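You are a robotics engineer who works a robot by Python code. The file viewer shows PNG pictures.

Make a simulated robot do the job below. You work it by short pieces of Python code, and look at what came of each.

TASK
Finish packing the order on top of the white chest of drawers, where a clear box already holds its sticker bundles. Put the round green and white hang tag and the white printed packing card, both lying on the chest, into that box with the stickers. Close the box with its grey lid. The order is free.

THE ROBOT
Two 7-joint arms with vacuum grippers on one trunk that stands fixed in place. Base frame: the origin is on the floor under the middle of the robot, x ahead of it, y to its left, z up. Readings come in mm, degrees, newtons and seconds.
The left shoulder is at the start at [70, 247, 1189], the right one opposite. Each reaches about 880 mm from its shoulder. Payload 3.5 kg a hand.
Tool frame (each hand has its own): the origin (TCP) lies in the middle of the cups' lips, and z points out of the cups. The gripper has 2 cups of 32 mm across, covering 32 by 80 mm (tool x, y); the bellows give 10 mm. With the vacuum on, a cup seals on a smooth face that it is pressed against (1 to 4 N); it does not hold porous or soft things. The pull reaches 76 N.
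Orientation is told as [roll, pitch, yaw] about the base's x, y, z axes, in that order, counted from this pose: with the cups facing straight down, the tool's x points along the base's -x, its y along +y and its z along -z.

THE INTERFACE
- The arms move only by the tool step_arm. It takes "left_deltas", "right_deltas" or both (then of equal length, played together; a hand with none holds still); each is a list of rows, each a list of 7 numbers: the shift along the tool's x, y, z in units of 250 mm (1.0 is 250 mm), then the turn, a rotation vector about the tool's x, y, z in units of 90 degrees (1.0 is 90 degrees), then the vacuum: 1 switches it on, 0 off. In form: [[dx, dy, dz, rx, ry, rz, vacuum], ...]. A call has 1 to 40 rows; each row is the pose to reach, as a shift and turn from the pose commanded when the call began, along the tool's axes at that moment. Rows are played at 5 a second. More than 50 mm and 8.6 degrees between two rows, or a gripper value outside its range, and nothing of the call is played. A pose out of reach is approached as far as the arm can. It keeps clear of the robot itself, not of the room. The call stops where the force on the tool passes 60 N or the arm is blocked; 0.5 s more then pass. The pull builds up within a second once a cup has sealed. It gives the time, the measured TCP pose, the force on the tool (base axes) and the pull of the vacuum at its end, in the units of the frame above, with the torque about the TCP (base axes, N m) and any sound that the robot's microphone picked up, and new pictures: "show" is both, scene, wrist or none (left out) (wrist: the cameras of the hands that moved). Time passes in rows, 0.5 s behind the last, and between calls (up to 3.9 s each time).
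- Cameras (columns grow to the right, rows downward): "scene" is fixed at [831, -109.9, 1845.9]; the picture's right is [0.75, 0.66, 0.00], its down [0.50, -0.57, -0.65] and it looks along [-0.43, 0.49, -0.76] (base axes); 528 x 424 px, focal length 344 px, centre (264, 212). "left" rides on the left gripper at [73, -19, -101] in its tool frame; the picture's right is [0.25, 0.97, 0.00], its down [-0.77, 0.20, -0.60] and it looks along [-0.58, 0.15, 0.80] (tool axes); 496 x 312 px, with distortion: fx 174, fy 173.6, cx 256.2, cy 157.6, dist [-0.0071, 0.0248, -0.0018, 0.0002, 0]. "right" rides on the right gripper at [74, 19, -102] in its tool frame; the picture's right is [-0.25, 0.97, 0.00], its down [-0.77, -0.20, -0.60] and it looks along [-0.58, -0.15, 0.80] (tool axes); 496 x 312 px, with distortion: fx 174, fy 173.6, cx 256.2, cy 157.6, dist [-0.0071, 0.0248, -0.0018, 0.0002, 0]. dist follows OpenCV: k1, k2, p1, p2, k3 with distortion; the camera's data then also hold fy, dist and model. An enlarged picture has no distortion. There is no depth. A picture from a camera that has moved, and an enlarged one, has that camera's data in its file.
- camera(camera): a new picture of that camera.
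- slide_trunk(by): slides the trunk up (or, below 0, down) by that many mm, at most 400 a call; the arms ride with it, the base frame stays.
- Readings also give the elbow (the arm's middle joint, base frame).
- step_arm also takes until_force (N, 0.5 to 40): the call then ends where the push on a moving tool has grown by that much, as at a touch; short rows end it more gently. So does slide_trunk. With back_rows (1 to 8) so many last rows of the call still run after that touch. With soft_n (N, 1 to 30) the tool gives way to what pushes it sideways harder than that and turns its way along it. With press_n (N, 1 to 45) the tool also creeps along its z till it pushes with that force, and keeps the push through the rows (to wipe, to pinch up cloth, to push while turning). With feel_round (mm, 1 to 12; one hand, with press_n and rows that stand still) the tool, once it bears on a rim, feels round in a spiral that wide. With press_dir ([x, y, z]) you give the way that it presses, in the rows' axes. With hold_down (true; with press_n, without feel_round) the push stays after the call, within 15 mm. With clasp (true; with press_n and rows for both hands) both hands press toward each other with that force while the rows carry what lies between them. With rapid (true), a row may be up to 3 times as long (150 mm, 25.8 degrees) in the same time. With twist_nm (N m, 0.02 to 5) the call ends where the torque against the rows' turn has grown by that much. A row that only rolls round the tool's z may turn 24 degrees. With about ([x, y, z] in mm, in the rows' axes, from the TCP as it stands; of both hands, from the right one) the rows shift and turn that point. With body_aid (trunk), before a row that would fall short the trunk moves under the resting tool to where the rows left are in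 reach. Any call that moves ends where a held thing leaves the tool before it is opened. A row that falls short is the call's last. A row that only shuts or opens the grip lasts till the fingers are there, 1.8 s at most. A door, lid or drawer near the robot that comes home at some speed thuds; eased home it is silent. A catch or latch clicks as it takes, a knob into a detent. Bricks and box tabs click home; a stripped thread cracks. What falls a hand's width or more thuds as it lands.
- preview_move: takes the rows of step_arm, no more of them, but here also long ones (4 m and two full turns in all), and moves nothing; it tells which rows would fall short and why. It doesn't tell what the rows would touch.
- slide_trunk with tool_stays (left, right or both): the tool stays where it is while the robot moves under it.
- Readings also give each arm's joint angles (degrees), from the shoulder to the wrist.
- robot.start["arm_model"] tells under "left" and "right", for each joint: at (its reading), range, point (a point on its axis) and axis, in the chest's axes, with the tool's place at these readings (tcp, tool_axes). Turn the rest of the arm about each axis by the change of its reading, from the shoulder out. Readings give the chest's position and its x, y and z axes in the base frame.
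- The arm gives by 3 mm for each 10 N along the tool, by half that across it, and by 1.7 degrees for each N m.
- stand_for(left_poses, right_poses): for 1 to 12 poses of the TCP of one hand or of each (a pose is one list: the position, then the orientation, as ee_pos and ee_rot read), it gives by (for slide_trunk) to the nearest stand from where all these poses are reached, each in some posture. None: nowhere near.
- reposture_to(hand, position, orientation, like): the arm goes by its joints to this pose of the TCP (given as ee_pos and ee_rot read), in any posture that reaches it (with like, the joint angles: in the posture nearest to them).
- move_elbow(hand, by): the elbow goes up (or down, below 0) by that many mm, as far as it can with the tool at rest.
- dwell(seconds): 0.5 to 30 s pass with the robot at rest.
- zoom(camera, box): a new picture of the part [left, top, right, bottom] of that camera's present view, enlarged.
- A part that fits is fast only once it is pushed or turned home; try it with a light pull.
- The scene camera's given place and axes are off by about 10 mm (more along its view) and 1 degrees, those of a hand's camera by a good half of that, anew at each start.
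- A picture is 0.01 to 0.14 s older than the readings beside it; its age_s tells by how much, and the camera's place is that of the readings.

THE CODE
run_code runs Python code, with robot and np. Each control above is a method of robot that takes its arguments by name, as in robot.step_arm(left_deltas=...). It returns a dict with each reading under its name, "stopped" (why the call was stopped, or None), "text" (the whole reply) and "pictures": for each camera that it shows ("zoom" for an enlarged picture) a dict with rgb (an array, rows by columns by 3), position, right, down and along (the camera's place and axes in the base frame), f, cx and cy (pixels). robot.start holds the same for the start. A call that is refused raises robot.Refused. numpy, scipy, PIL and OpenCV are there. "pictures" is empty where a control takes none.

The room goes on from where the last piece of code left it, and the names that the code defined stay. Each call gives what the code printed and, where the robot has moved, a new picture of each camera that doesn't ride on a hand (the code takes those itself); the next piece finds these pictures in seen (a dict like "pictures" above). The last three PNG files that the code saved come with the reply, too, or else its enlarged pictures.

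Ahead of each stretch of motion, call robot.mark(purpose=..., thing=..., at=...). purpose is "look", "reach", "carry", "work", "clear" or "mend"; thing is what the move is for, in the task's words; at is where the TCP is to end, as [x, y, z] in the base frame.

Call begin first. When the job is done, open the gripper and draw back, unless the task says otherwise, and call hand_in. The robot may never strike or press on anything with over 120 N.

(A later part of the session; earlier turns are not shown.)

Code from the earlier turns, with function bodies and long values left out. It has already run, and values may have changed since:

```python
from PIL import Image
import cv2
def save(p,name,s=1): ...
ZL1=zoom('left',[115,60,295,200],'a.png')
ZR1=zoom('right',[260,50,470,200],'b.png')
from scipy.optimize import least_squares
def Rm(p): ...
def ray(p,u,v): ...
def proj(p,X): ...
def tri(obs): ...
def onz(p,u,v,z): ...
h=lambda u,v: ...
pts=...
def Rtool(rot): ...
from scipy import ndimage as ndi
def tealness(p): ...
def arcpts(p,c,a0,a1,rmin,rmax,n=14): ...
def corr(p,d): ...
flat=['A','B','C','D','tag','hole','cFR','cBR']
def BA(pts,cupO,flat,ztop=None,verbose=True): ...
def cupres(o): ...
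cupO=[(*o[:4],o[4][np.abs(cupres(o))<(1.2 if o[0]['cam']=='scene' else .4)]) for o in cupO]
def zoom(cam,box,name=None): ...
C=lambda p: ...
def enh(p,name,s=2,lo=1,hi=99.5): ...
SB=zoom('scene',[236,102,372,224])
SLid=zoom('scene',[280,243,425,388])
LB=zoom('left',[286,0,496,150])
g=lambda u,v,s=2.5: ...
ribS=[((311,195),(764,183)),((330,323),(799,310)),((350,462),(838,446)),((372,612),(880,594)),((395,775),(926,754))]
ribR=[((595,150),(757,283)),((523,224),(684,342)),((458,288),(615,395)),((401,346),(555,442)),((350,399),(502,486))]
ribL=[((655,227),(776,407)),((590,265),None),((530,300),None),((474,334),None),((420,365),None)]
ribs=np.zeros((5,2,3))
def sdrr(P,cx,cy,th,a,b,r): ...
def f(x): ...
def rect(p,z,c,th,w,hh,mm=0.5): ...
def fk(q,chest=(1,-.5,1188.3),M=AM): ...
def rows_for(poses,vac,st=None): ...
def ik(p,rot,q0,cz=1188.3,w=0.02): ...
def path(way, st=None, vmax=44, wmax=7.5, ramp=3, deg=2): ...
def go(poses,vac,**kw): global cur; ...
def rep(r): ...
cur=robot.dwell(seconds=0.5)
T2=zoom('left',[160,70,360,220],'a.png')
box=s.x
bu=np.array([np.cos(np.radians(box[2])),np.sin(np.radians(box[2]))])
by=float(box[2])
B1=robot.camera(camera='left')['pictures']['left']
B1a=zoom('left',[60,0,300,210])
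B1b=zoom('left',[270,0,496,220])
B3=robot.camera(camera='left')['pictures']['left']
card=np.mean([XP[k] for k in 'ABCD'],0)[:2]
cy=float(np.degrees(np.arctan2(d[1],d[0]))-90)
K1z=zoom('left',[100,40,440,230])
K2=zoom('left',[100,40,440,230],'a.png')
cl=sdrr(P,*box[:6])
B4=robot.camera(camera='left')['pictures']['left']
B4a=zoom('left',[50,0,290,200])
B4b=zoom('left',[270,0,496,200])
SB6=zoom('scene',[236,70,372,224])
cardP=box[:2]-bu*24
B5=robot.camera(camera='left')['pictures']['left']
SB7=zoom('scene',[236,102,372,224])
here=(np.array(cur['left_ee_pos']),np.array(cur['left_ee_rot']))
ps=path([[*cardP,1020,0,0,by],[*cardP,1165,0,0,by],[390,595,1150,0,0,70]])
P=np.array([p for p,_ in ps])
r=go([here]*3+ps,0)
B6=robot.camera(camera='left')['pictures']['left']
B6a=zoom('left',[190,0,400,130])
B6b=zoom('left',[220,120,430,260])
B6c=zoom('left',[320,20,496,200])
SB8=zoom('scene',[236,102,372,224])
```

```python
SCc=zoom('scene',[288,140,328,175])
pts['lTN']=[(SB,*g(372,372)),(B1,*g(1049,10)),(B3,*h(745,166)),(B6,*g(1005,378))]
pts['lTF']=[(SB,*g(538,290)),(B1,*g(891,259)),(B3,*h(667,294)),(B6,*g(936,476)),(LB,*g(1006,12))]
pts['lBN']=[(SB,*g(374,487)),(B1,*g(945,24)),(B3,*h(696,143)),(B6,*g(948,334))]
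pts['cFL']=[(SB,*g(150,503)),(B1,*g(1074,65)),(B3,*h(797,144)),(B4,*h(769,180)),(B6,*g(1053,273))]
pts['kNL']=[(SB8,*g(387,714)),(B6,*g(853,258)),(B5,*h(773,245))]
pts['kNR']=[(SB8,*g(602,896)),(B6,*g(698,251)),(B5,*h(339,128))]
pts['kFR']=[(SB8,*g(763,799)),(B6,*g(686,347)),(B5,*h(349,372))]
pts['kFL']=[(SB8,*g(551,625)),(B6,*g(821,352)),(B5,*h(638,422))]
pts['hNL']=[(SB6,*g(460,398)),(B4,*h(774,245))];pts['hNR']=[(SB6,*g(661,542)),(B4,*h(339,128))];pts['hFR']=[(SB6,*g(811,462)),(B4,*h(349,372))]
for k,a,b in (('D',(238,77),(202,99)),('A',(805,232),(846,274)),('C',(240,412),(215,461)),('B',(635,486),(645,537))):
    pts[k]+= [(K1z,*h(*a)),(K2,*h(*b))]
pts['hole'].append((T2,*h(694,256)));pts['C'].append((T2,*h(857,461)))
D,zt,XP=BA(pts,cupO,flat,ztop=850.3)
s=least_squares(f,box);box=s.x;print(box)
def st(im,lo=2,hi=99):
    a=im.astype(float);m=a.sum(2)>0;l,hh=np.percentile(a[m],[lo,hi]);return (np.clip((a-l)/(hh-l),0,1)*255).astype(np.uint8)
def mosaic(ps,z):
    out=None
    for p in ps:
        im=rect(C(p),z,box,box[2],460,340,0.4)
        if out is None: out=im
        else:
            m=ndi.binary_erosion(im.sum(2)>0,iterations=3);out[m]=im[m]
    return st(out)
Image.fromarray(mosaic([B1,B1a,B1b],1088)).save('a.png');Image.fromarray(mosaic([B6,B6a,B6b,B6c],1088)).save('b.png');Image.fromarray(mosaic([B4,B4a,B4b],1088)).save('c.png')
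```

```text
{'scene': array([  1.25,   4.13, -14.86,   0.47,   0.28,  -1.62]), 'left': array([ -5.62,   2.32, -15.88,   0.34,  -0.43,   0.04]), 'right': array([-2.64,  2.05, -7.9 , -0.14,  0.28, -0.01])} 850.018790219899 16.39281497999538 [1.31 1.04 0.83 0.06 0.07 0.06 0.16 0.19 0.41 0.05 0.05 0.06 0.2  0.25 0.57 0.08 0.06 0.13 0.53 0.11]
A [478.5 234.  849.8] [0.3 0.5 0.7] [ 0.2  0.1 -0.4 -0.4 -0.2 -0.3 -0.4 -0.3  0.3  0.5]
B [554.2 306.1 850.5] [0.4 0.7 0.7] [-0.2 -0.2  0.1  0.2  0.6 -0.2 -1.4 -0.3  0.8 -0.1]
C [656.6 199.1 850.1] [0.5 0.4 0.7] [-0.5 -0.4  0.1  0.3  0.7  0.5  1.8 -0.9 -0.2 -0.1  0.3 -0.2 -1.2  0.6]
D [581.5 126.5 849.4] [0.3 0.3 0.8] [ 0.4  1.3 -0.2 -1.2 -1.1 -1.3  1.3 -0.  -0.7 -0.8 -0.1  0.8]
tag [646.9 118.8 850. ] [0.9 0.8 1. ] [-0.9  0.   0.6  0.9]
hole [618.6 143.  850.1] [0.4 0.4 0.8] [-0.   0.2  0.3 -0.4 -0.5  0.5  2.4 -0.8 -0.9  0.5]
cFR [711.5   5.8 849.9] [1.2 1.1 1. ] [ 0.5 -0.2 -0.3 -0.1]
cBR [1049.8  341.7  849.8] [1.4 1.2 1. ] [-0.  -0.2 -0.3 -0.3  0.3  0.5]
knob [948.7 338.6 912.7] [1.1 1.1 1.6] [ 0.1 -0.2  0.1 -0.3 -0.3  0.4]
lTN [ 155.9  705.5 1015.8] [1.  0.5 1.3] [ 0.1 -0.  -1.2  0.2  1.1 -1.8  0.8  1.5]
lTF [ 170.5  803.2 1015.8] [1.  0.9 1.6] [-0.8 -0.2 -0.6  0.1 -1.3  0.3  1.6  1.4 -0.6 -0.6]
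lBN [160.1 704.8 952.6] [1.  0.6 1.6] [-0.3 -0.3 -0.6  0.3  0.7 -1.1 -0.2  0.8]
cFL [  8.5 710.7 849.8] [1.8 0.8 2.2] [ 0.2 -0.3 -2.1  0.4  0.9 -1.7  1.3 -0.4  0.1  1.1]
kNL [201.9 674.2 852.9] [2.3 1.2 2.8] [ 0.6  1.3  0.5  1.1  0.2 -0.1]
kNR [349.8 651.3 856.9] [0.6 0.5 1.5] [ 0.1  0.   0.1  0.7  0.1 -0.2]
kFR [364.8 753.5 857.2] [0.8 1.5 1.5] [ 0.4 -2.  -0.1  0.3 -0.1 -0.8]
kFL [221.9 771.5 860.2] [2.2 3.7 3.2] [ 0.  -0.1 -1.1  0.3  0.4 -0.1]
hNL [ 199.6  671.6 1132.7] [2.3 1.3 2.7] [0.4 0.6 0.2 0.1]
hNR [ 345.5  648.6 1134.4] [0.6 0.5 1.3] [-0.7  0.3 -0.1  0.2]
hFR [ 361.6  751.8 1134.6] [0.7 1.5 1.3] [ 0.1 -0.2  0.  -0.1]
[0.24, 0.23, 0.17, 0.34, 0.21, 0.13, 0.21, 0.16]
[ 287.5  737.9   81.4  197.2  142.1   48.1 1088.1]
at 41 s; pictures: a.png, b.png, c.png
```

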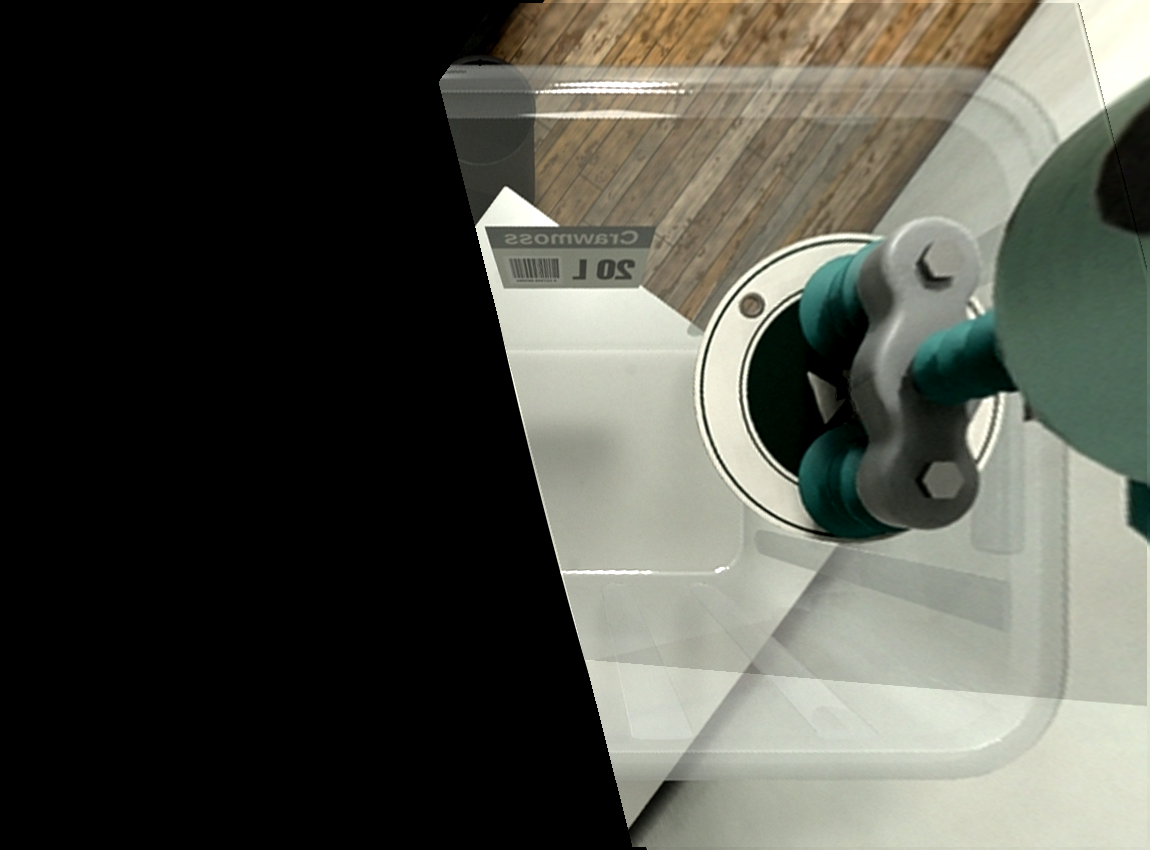

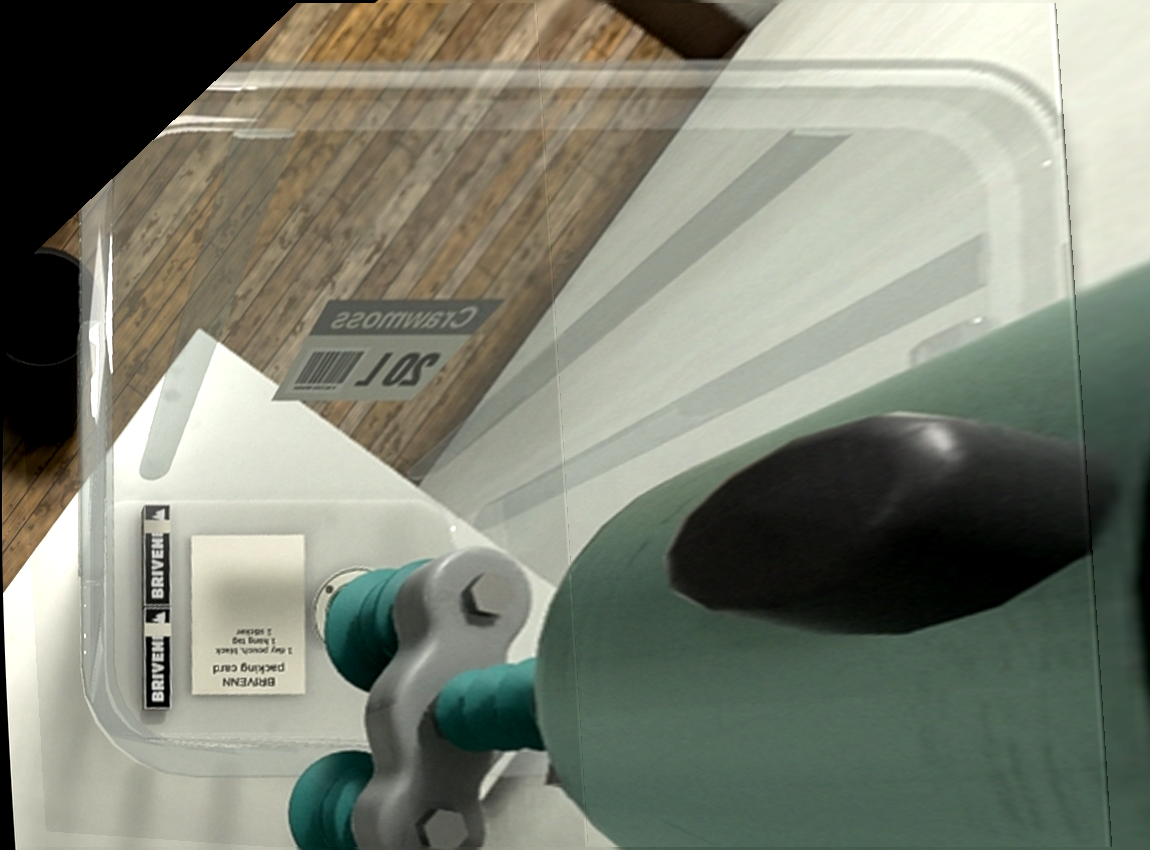

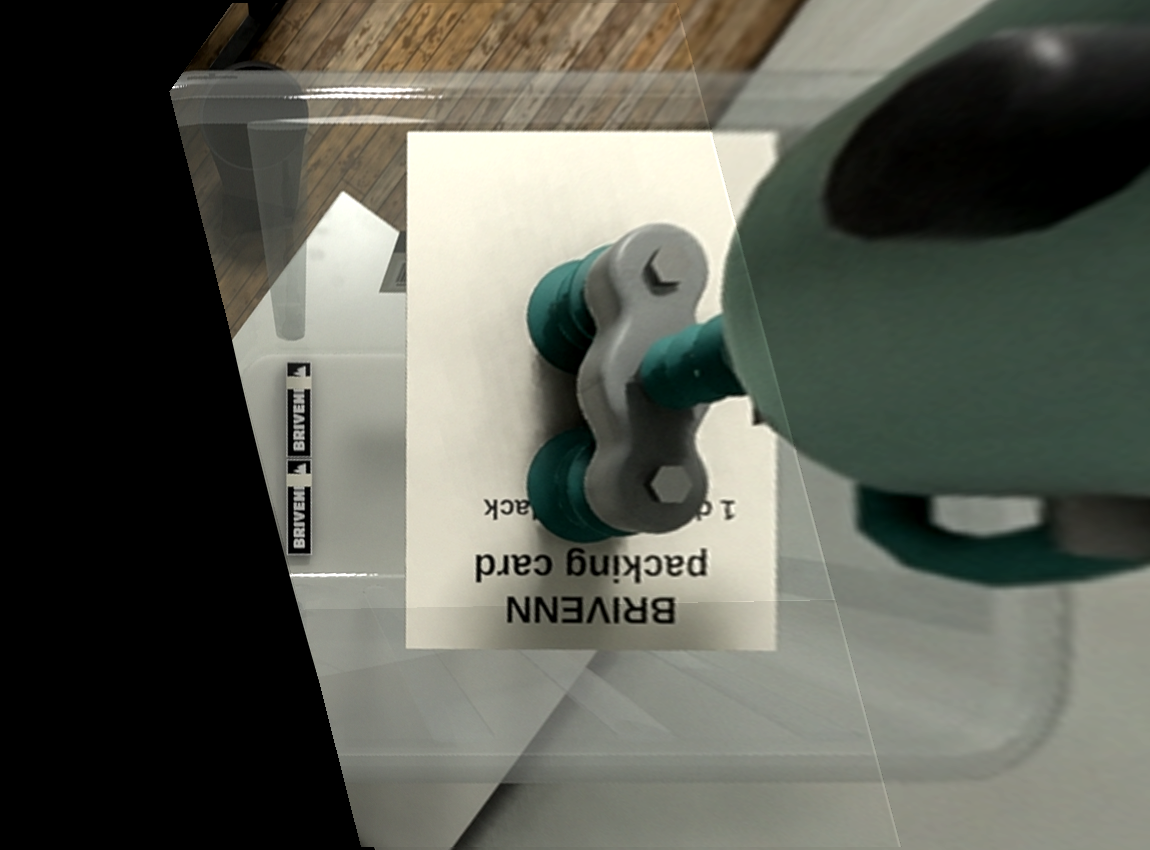

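```python
by=float(box[2]);bu=np.array([np.cos(np.radians(by)),np.sin(np.radians(by))]);bv=np.array([-bu[1],bu[0]])
bc=box[:2]-2.2*bu+0.2*bv;print(bc)
for i in range(5):
    for j in range(2):
        o=[(C(SLid),*g(*ribS[i][j])),(C(ZR1),*h(*ribR[i][j]))]
        if ribL[i][j]: o.append((C(ZL1),*h(*ribL[i][j])))
        ribs[i,j]=tri(o)[0]
lc=ribs.mean((0,1));d=(ribs[0]-ribs[4]).mean(0);lth=float(np.degrees(np.arctan2(d[1],d[0])));print(lc,lth)
ly=lth-90
ps=path([[540,500,1150,0,0,60],[*(lc[:2]-[15,0]),1020,0,0,ly],[*lc[:2],897,0,0,ly]])
print(len(ps),robot.preview_move(left_deltas=rows_for(ps+[([*lc[:2],858],[0,0,ly])],0))['text'])
robot.mark(purpose='reach',thing='grey lid',at=[float(lc[0]),float(lc[1]),867])
r=go(ps,0)
G1=robot.camera(camera='left')['pictures']['left'];G1['cam']='left';enh(G1,'a.png',2);stG1=cur
G1a=zoom('left',[0,0,260,200]);G1b=zoom('left',[240,0,496,240]);G1c=zoom('left',[160,0,380,200])
def mos(ps,z,c,th,w=460,hh=340,mm=.4):
    out=None
    for p in ps:
        im=rect(C(p),z,c,th,w,hh,mm)
        if out is None: out=im
        else:
            m=ndi.binary_erosion(im.sum(2)>0,iterations=3);out[m]=im[m]
    return st(out)
Image.fromarray(mos([G1,G1a,G1b,G1c],lc[2],lc,lth)).save('b.png')
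```

```text
[287.  735.8]
[719.4 414.6 868.9] 135.057803224737
15 every row is in reach
{'stopped': None, 'time_s': 43.9, 'left_ee_pos': [719.0, 417.2, 895.5], 'left_ee_rot': [0.3, -0.1, 45.0], 'left_wrist_force': [-0.8, 0.1, -0.5], 'left_torque': [0.02, -0.01, 0.01], 'left_pull': 0.0, 'left_joint angles': [98.0, 14.3, -5.0, 34.3, -6.1, -63.4, 35.5], 'left_elbow': [417.7, 336.8, 1206.0], 'chest position': [0.9, -0.4, 1189.2]}
at 44 s; pictures: scene, a.png, b.png
```

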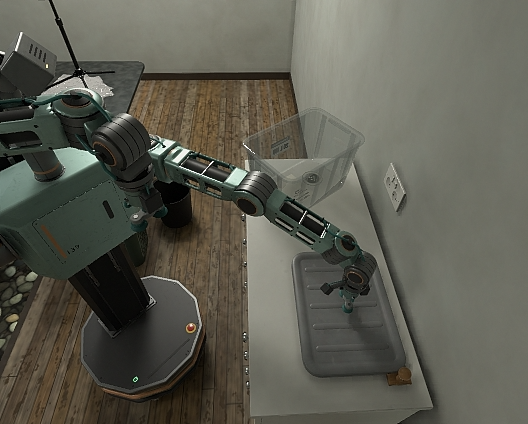

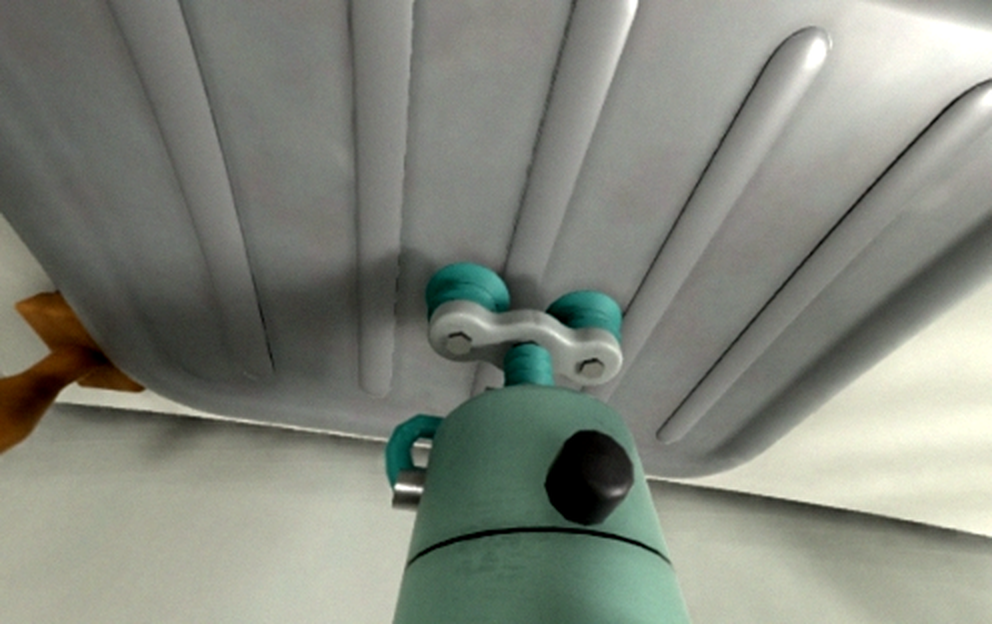

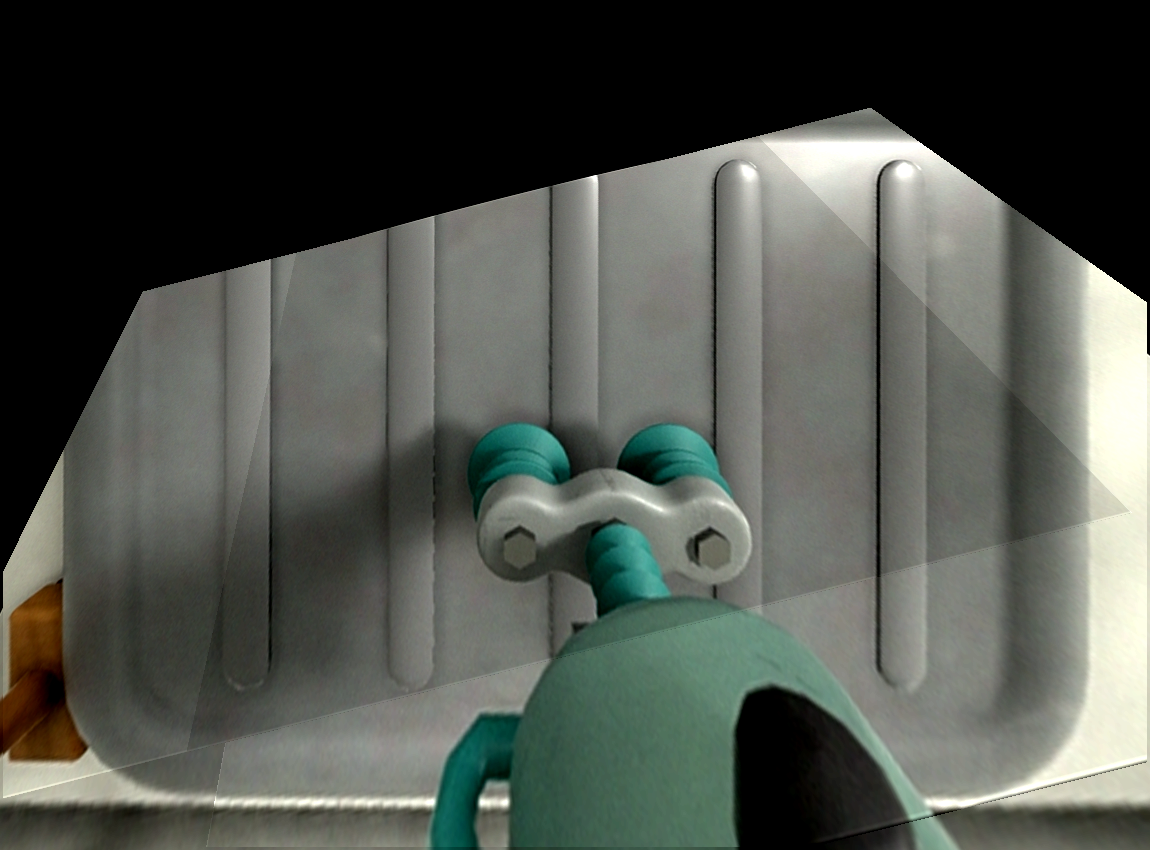

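```python
r=go([([*lc[:2],z],[0,0,ly]) for z in (887,880,875,872,869,866,863,860,857,854)],1,until_force=7)
G2=robot.camera(camera='left')['pictures']['left'];G2['cam']='left';enh(G2,'a.png',2);stG2=cur
G2a=zoom('left',[0,0,260,200]);G2b=zoom('left',[240,0,496,240]);G2c=zoom('left',[160,0,380,200])
Image.fromarray(mos([G2,G2a,G2b,G2c],870,lc,lth)).save('b.png')
ST0=zoom('scene',[375,350,430,400],'c.png')
```

```text
{'stopped': "stopped in row 8 (left hand): the force on the tool changed by as much as was asked; the commanded pose now lies on the row's line, as far along as the tool got", 'time_s': 46.2, 'left_ee_pos': [719.9, 413.3, 869.8], 'left_ee_rot': [-0.1, 0.0, 45.0], 'left_wrist_force': [-0.5, 0.8, 1.0], 'left_torque': [-0.18, -0.17, 0.05], 'left_pull': 76.1, 'left_joint angles': [93.9, 14.3, -3.5, 30.7, -5.8, -63.0, 35.5], 'left_elbow': [415.2, 337.2, 1184.5], 'chest position': [0.4, -1.1, 1189.2]}
at 46 s; pictures: scene, a.png, b.png, c.png
```

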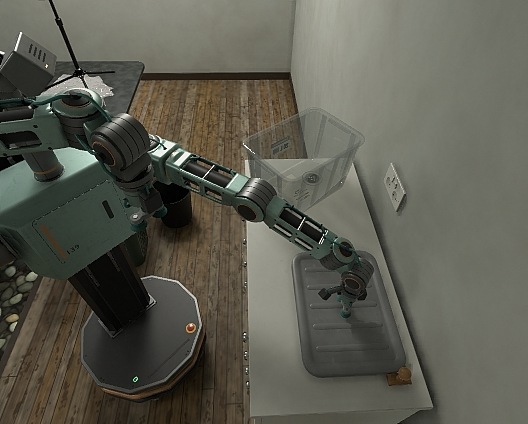

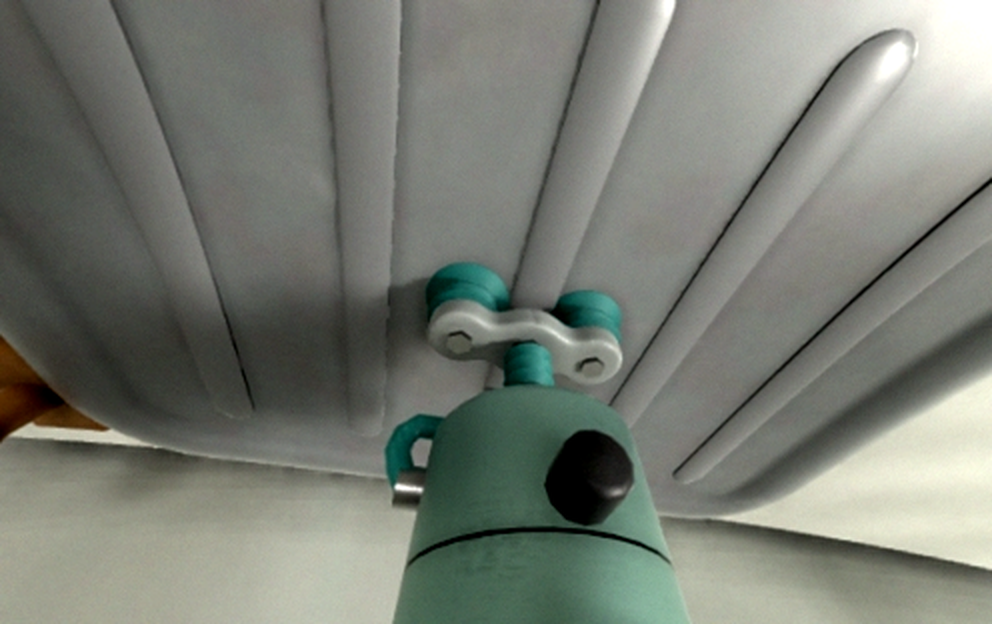

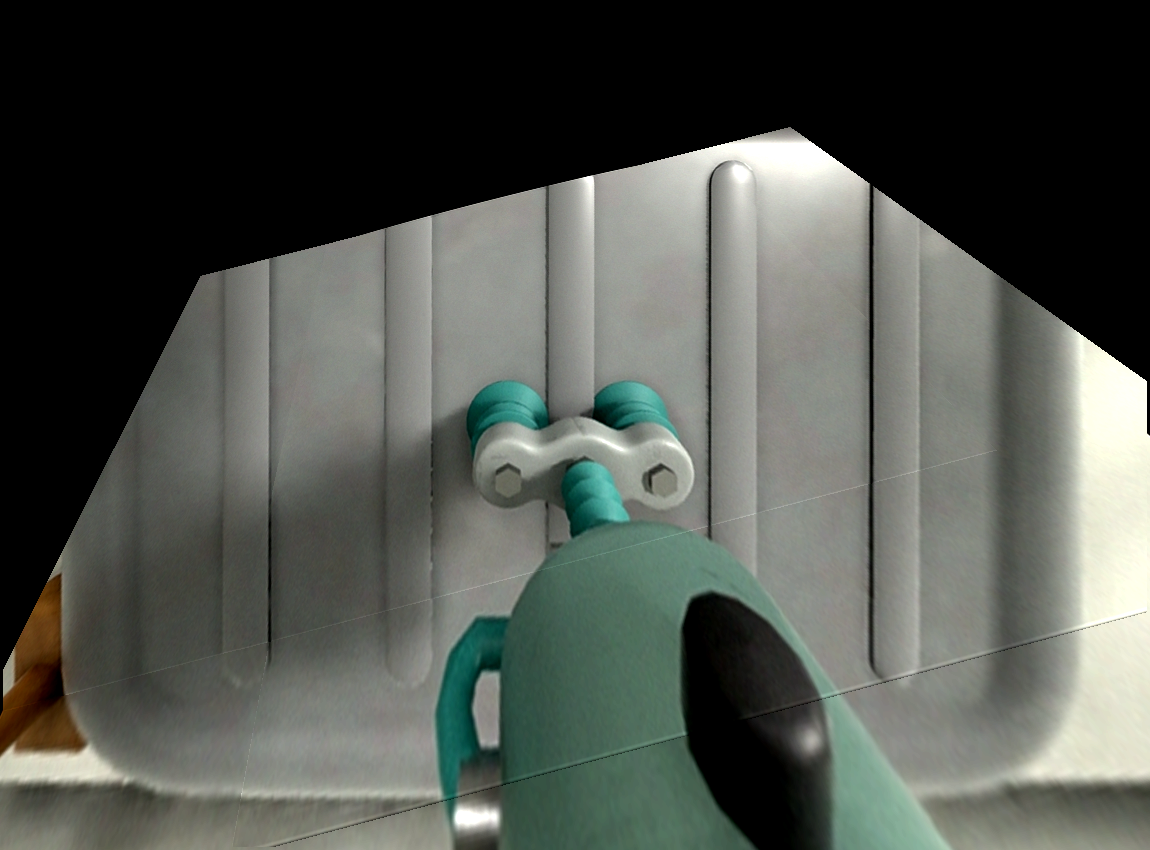

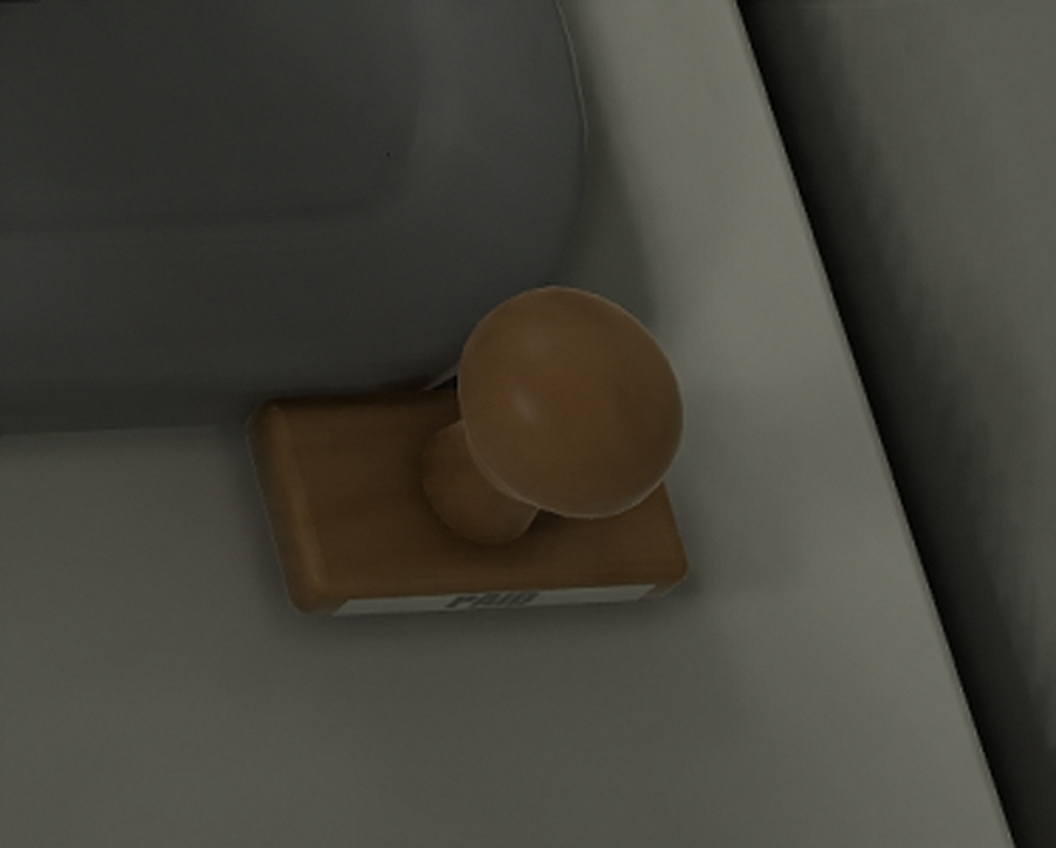

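```python
def outline(c,th,a=202,b=147,r=48,n=12):
    o=[]
    for k,(sx,sy) in enumerate(((1,1),(-1,1),(-1,-1),(1,-1))):
        for t in np.radians(np.linspace(90*k,90*k+90,n)): o.append([sx*(a-r)+r*np.cos(t),sy*(b-r)+r*np.sin(t)])
    o=np.array(o);o=np.vstack([o[i]+(o[(i+1)%len(o)]-o[i])*t for i in range(len(o)) for t in np.linspace(0,1,20 if i%n==n-1 else 1,endpoint=False)])
    cs,sn=np.cos(np.radians(th)),np.sin(np.radians(th));return o@np.array([[cs,sn],[-sn,cs]])+c[:2]
fy=by-90
ps=path([[698,418,930,0,0,45],[655,410,1160,0,0,43],[470,550,1170,0,0,15],[*(bc+[15,-15]),1160,0,0,fy],[*bc,1126,0,0,fy]],vmax=36,wmax=5,ramp=4)
for p,rot in ps:
    o=outline(p,rot[2]+90)
    print(p,round(rot[2],1),'wall',round((1405-o.sum(1).max())/1.414),'box',round(sdrr(o,*box[:6]).min()),'stamp',round(np.linalg.norm(o-XP['knob'][:2],axis=1).min()-16))
print(robot.preview_move(left_deltas=rows_for(ps+[([*bc,1085],[0,0,fy])],1))['text'])
```

```text
[717.3 413.8 877. ] 45.0 wall 47 box 123 stamp 0
[712.5 414.6 891.6] 45.0 wall 49 box 118 stamp 5
[706.  415.4 913.7] 44.9 wall 53 box 112 stamp 10
[698.2 415.8 943.4] 44.8 wall 58 box 106 stamp 17
[690.3 415.7 977.1] 44.5 wall 63 box 99 stamp 24
[ 683.1  415.  1010.9] 44.3 wall 68 box 94 stamp 30
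[ 676.5  414.  1044.9] 44.0 wall 73 box 89 stamp 36
[ 668.   414.6 1078.4] 43.4 wall 77 box 81 stamp 44
[ 654.2  419.6 1109.6] 41.9 wall 79 box 65 stamp 58
[ 634.2  430.3 1135.5] 39.4 wall 79 box 40 stamp 81
[ 609.4  446.2 1153.3] 35.9 wall 77 box 7 stamp 110
[ 582.2  465.4 1162.5] 32.0 wall 74 box -29 stamp 143
[ 554.6  486.  1165.4] 27.8 wall 70 box -58 stamp 178
[ 527.4  507.3 1166.5] 23.7 wall 66 box -84 stamp 213
[ 500.7  529.3 1167.2] 19.7 wall 62 box -108 stamp 249
[ 474.4  551.8 1167.5] 15.9 wall 59 box -131 stamp 285
[ 448.7  574.9 1167.3] 12.1 wall 55 box -140 stamp 322
[ 423.4  598.5 1166.7] 8.5 wall 52 box -141 stamp 359
[ 398.7  622.6 1165.7] 5.0 wall 48 box -121 stamp 396
[ 374.4  647.2 1164.1] 1.6 wall 45 box -95 stamp 433
[ 350.2  671.7 1161. ] -1.7 wall 43 box -74 stamp 470
[ 326.3  696.  1155.3] -4.8 wall 41 box -47 stamp 507
[ 307.7  714.9 1147.3] -7.0 wall 40 box -23 stamp 536
[ 295.3  727.4 1138. ] -8.2 wall 40 box -6 stamp 555
[ 288.9  733.9 1129.7] -8.6 wall 40 box 1 stamp 564
[ 287.   735.8 1126. ] -8.6 wall 40 box 3 stamp 567
every row is in reach
at 46 s; pictures: scene
```

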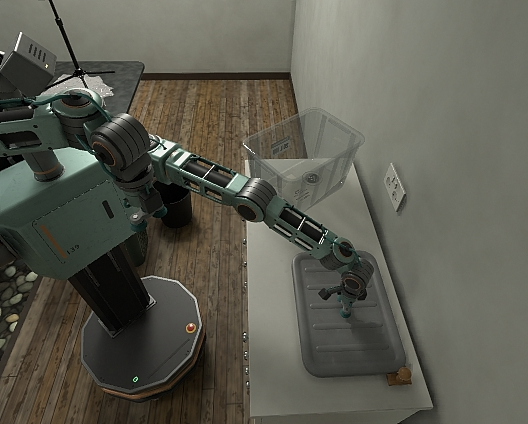

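```python
ps=path([[688,424,928,0,0,45],[652,405,1160,0,0,43],[462,542,1170,0,0,15],[*(bc+[12,-18]),1160,0,0,fy],[*bc,1124,0,0,fy]],vmax=36,wmax=5,ramp=4)
robot.mark(purpose='carry',thing='grey lid',at=[float(bc[0]),float(bc[1]),1092])
r=go(ps,1)
G3=robot.camera(camera='left')['pictures']['left'];G3['cam']='left';stG3=cur
G3a=zoom('left',[0,0,260,240]);G3b=zoom('left',[240,0,496,270]);G3c=zoom('left',[160,0,380,200])
Image.fromarray(mos([G3,G3a,G3b,G3c],cur['left_ee_pos'][2],bc,by)).save('a.png')
SB9=zoom('scene',[232,96,378,224]);enh(SB9,'b.png',2.5)
Image.fromarray(mos([SB9],cur['left_ee_pos'][2],bc,by)).save('c.png')
```

```text
{'stopped': None, 'time_s': 51.8, 'left_ee_pos': [285.8, 735.6, 1121.8], 'left_ee_rot': [-0.1, 0.2, -8.4], 'left_wrist_force': [-0.3, -0.3, -2.5], 'left_torque': [-0.03, -0.01, -0.03], 'left_pull': 75.2, 'left_joint angles': [152.8, 30.0, -74.0, 83.5, -34.3, -56.1, -54.3], 'left_elbow': [212.3, 449.9, 1447.5], 'chest position': [0.9, -0.8, 1189.7]}
at 52 s; pictures: scene, a.png, b.png, c.png
```

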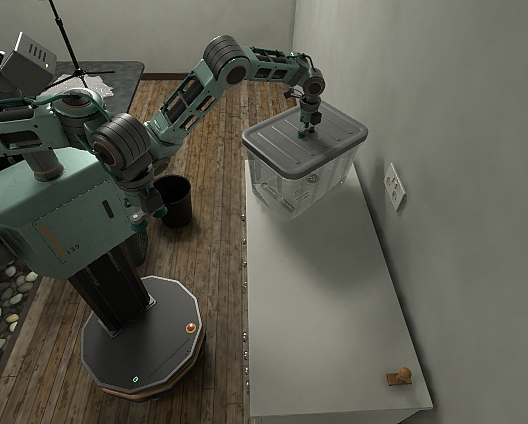

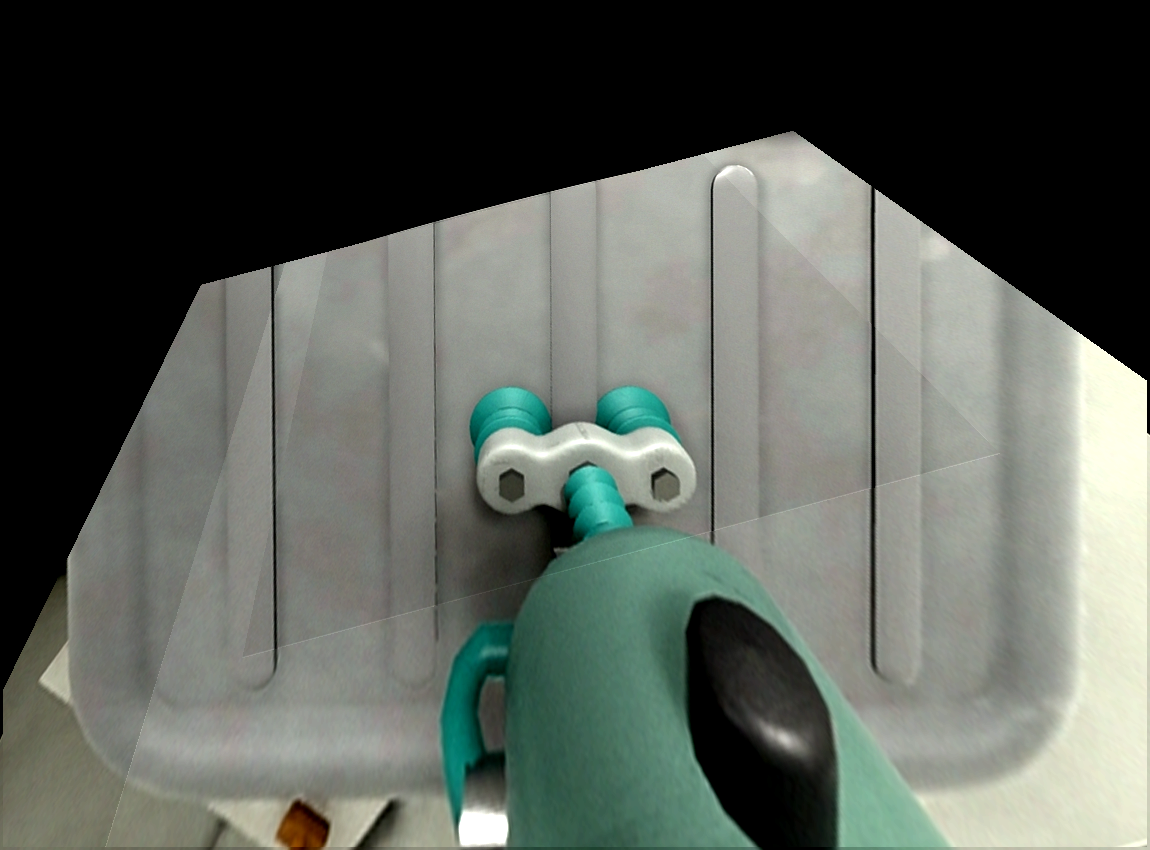

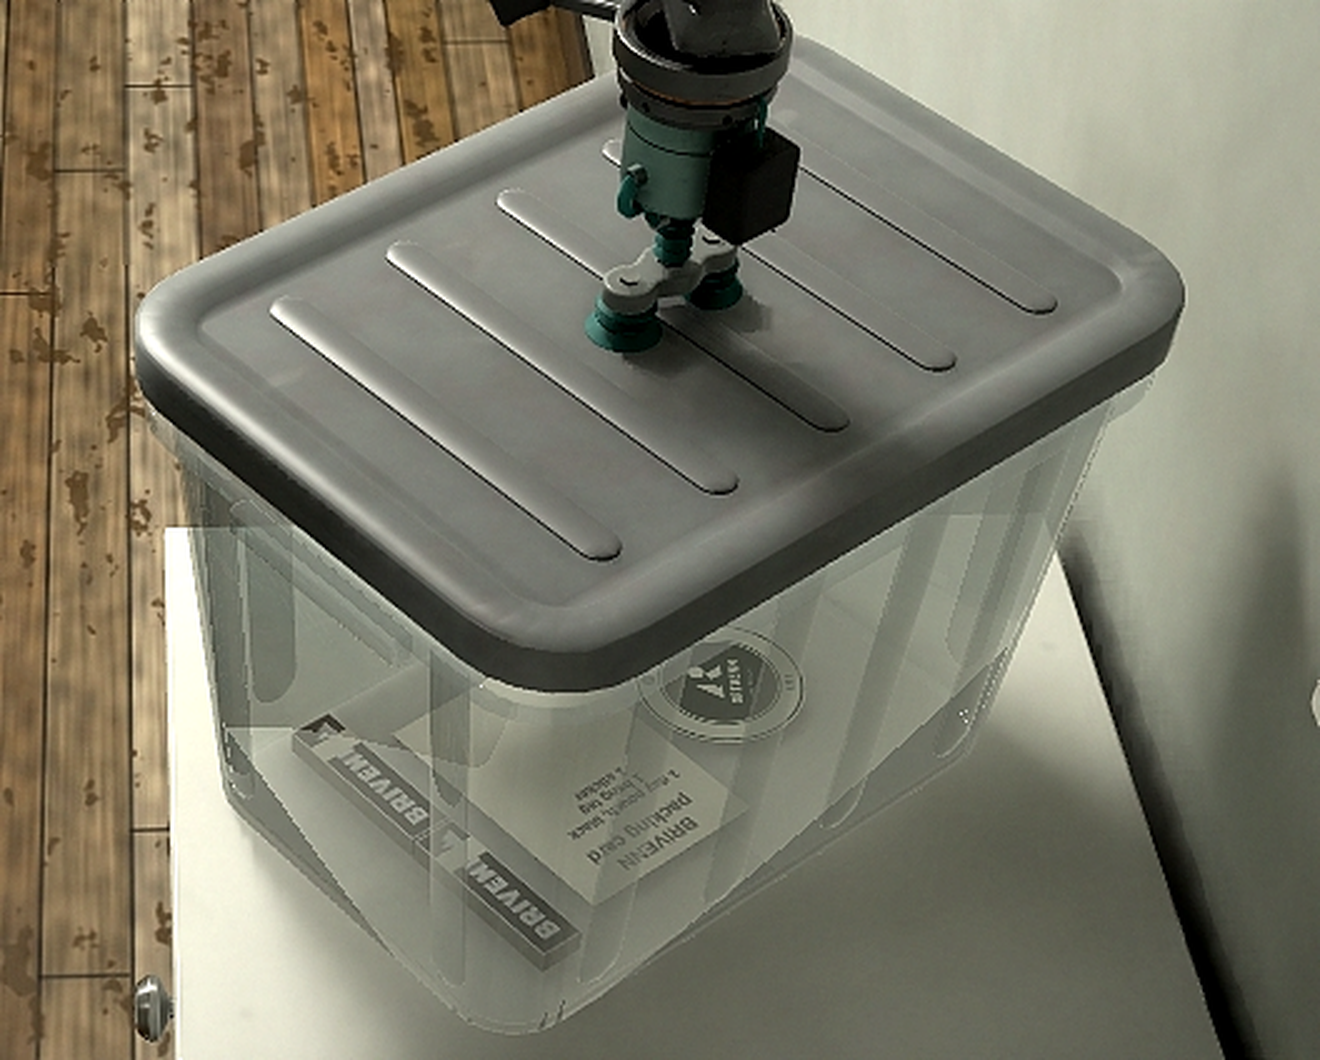

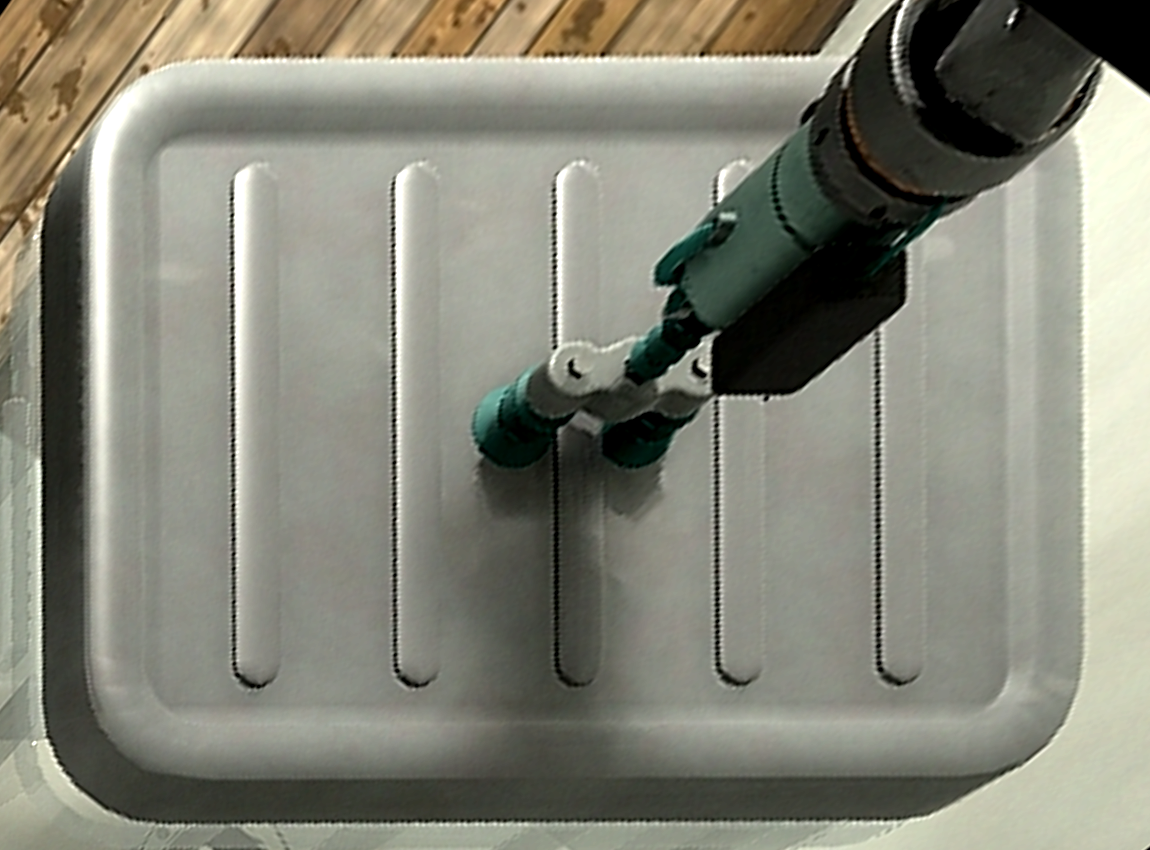

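```python
r=go([([*bc,z],[0,0,fy]) for z in (1118,1114,1110,1106,1102,1098,1095,1092,1089,1086,1083,1080)],1,until_force=8)
SB10=zoom('scene',[232,96,378,224]);enh(SB10,'b.png',2.5)
Image.fromarray(mos([SB10],cur['left_ee_pos'][2],bc,by)).save('c.png')
```

```text
{'stopped': "stopped in row 10 (left hand): the force on the tool changed by as much as was asked; the commanded pose now lies on the row's line, as far along as the tool got", 'time_s': 54.2, 'left_ee_pos': [287.3, 736.3, 1095.9], 'left_ee_rot': [0.2, -0.1, -8.7], 'left_wrist_force': [-1.4, 0.0, -1.1], 'left_torque': [0.0, 0.05, 0.04], 'left_pull': 76.1, 'left_joint angles': [150.4, 31.1, -73.3, 85.1, -34.0, -52.0, -55.5], 'left_elbow': [220.9, 457.2, 1441.2], 'chest position': [-0.5, -0.7, 1191.1]}
at 54 s; pictures: scene, b.png, c.png
```

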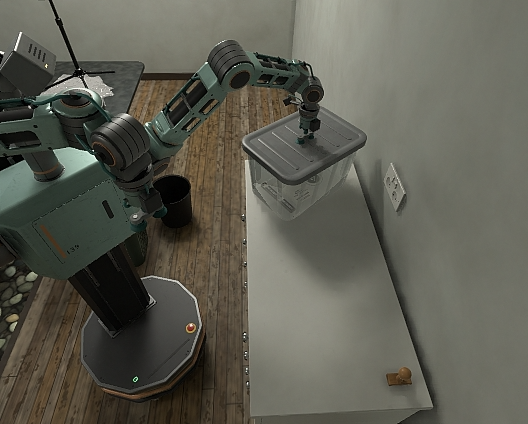

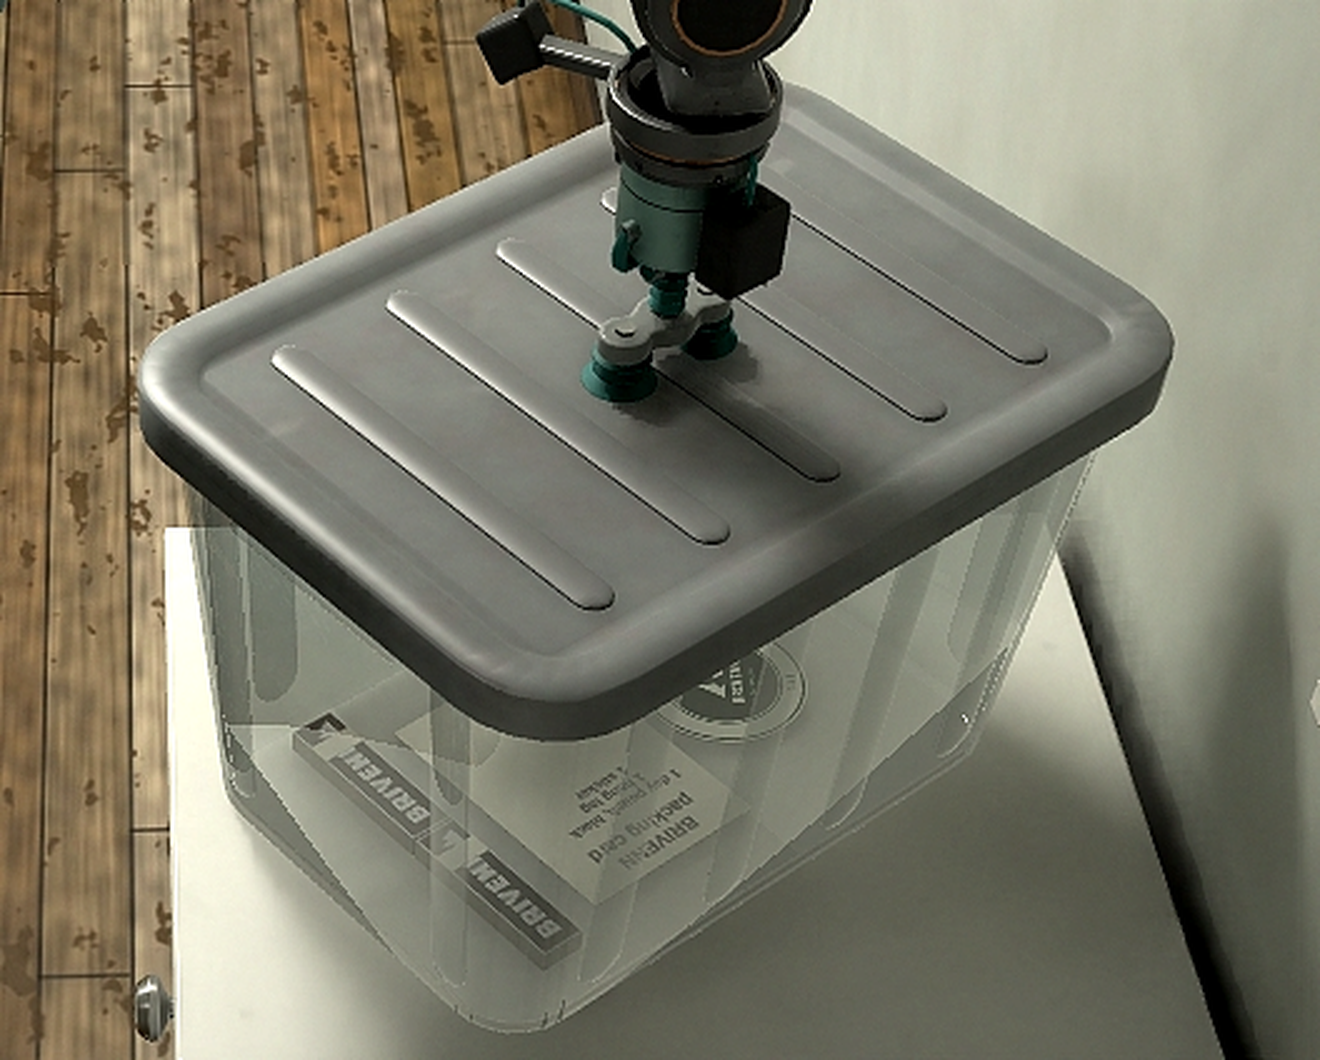

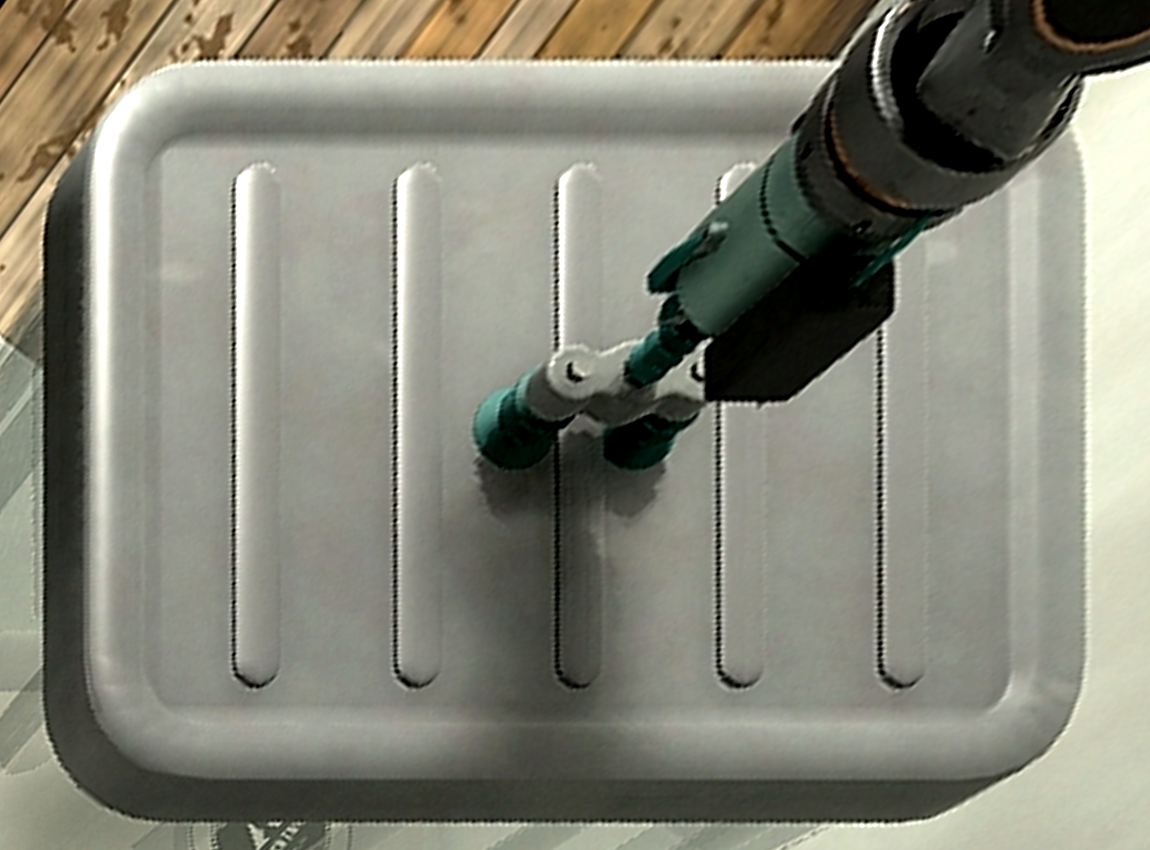

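```python
stTouch=cur
robot.mark(purpose='work',thing='grey lid',at=[float(bc[0]),float(bc[1]),1090])
r=robot.step_arm(left_deltas=[[0,0,0,0,0,0,1]]*6,press_n=40);cur=r;print(r['text'])
SB11=zoom('scene',[232,96,378,224]);enh(SB11,'b.png',2.5)
def shift(a,b,box_):
    l,t,r_,b_=[int(v/2.5) for v in box_];A=a['rgb'][t:b_,l:r_].mean(2).astype(np.float32);B=b['rgb'][t:b_,l:r_].mean(2).astype(np.float32)
    w=np.eye(2,3,dtype=np.float32);cv2.findTransformECC(A,B,w,cv2.MOTION_TRANSLATION,(3,100,1e-6),None,5);return w[:,2]
regs={'nearL':(120,300,330,480),'nearR':(450,570,700,745),'farR':(1000,270,1200,440),'boxlow':(280,740,600,1000)}
with np.printoptions(precision=2): print({k:shift(SB10,SB11,v) for k,v in regs.items()}, proj(C(SB11),[*bc,1095])-proj(C(SB11),[*bc,1096]))
```

```text
time_s: 55.8
left_ee_pos: [288.5, 735.7, 1093.0]
left_ee_rot: [0.3, -0.1, -8.8]
left_wrist_force: [0.9, 7.9, 33.5]
left_mean force: [0.79, 7.23, 25.68]
left_torque: [-0.42, 0.2, 0.15]
left_pull: 75.7
left_joint angles: [149.8, 31.9, -72.8, 84.6, -33.9, -51.6, -55.5]
left_elbow: [222.3, 460.0, 1434.7]
right_ee_pos: [382.1, 57.9, 1321.2]
right_ee_rot: [0.2, -0.1, 0.0]
right_wrist_force: [0.7, -0.2, 0.2]
right_mean force: [-0.12, -0.04, -0.02]
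right_torque: [0.03, 0.02, 0.01]
right_pull: 0.1
right_joint angles: [166.4, -7.8, 57.0, 83.6, 44.2, -79.6, 13.4]
right_elbow: [169.1, -173.0, 1528.1]
left joints allow a turn about the tool's z of: [140.0, -260.0]
trunk travel left (down, up): [-686.0, 154.0]
chest position: [-0.9, -2.3, 1190.7]
chest axes: [[1.0, 0.0001, 0.0016], [-0.0001, 1.0, 0.0032], [-0.0016, -0.0032, 1.0]]
{'nearL': array([-0.06,  0.05], dtype=float32), 'nearR': array([-0.09,  0.08], dtype=float32), 'farR': array([-0.05,  0.09], dtype=float32), 'boxlow': array([0.  , 0.01], dtype=float32)} [[-0.1   0.75]]
at 56 s; pictures: scene, b.png
```

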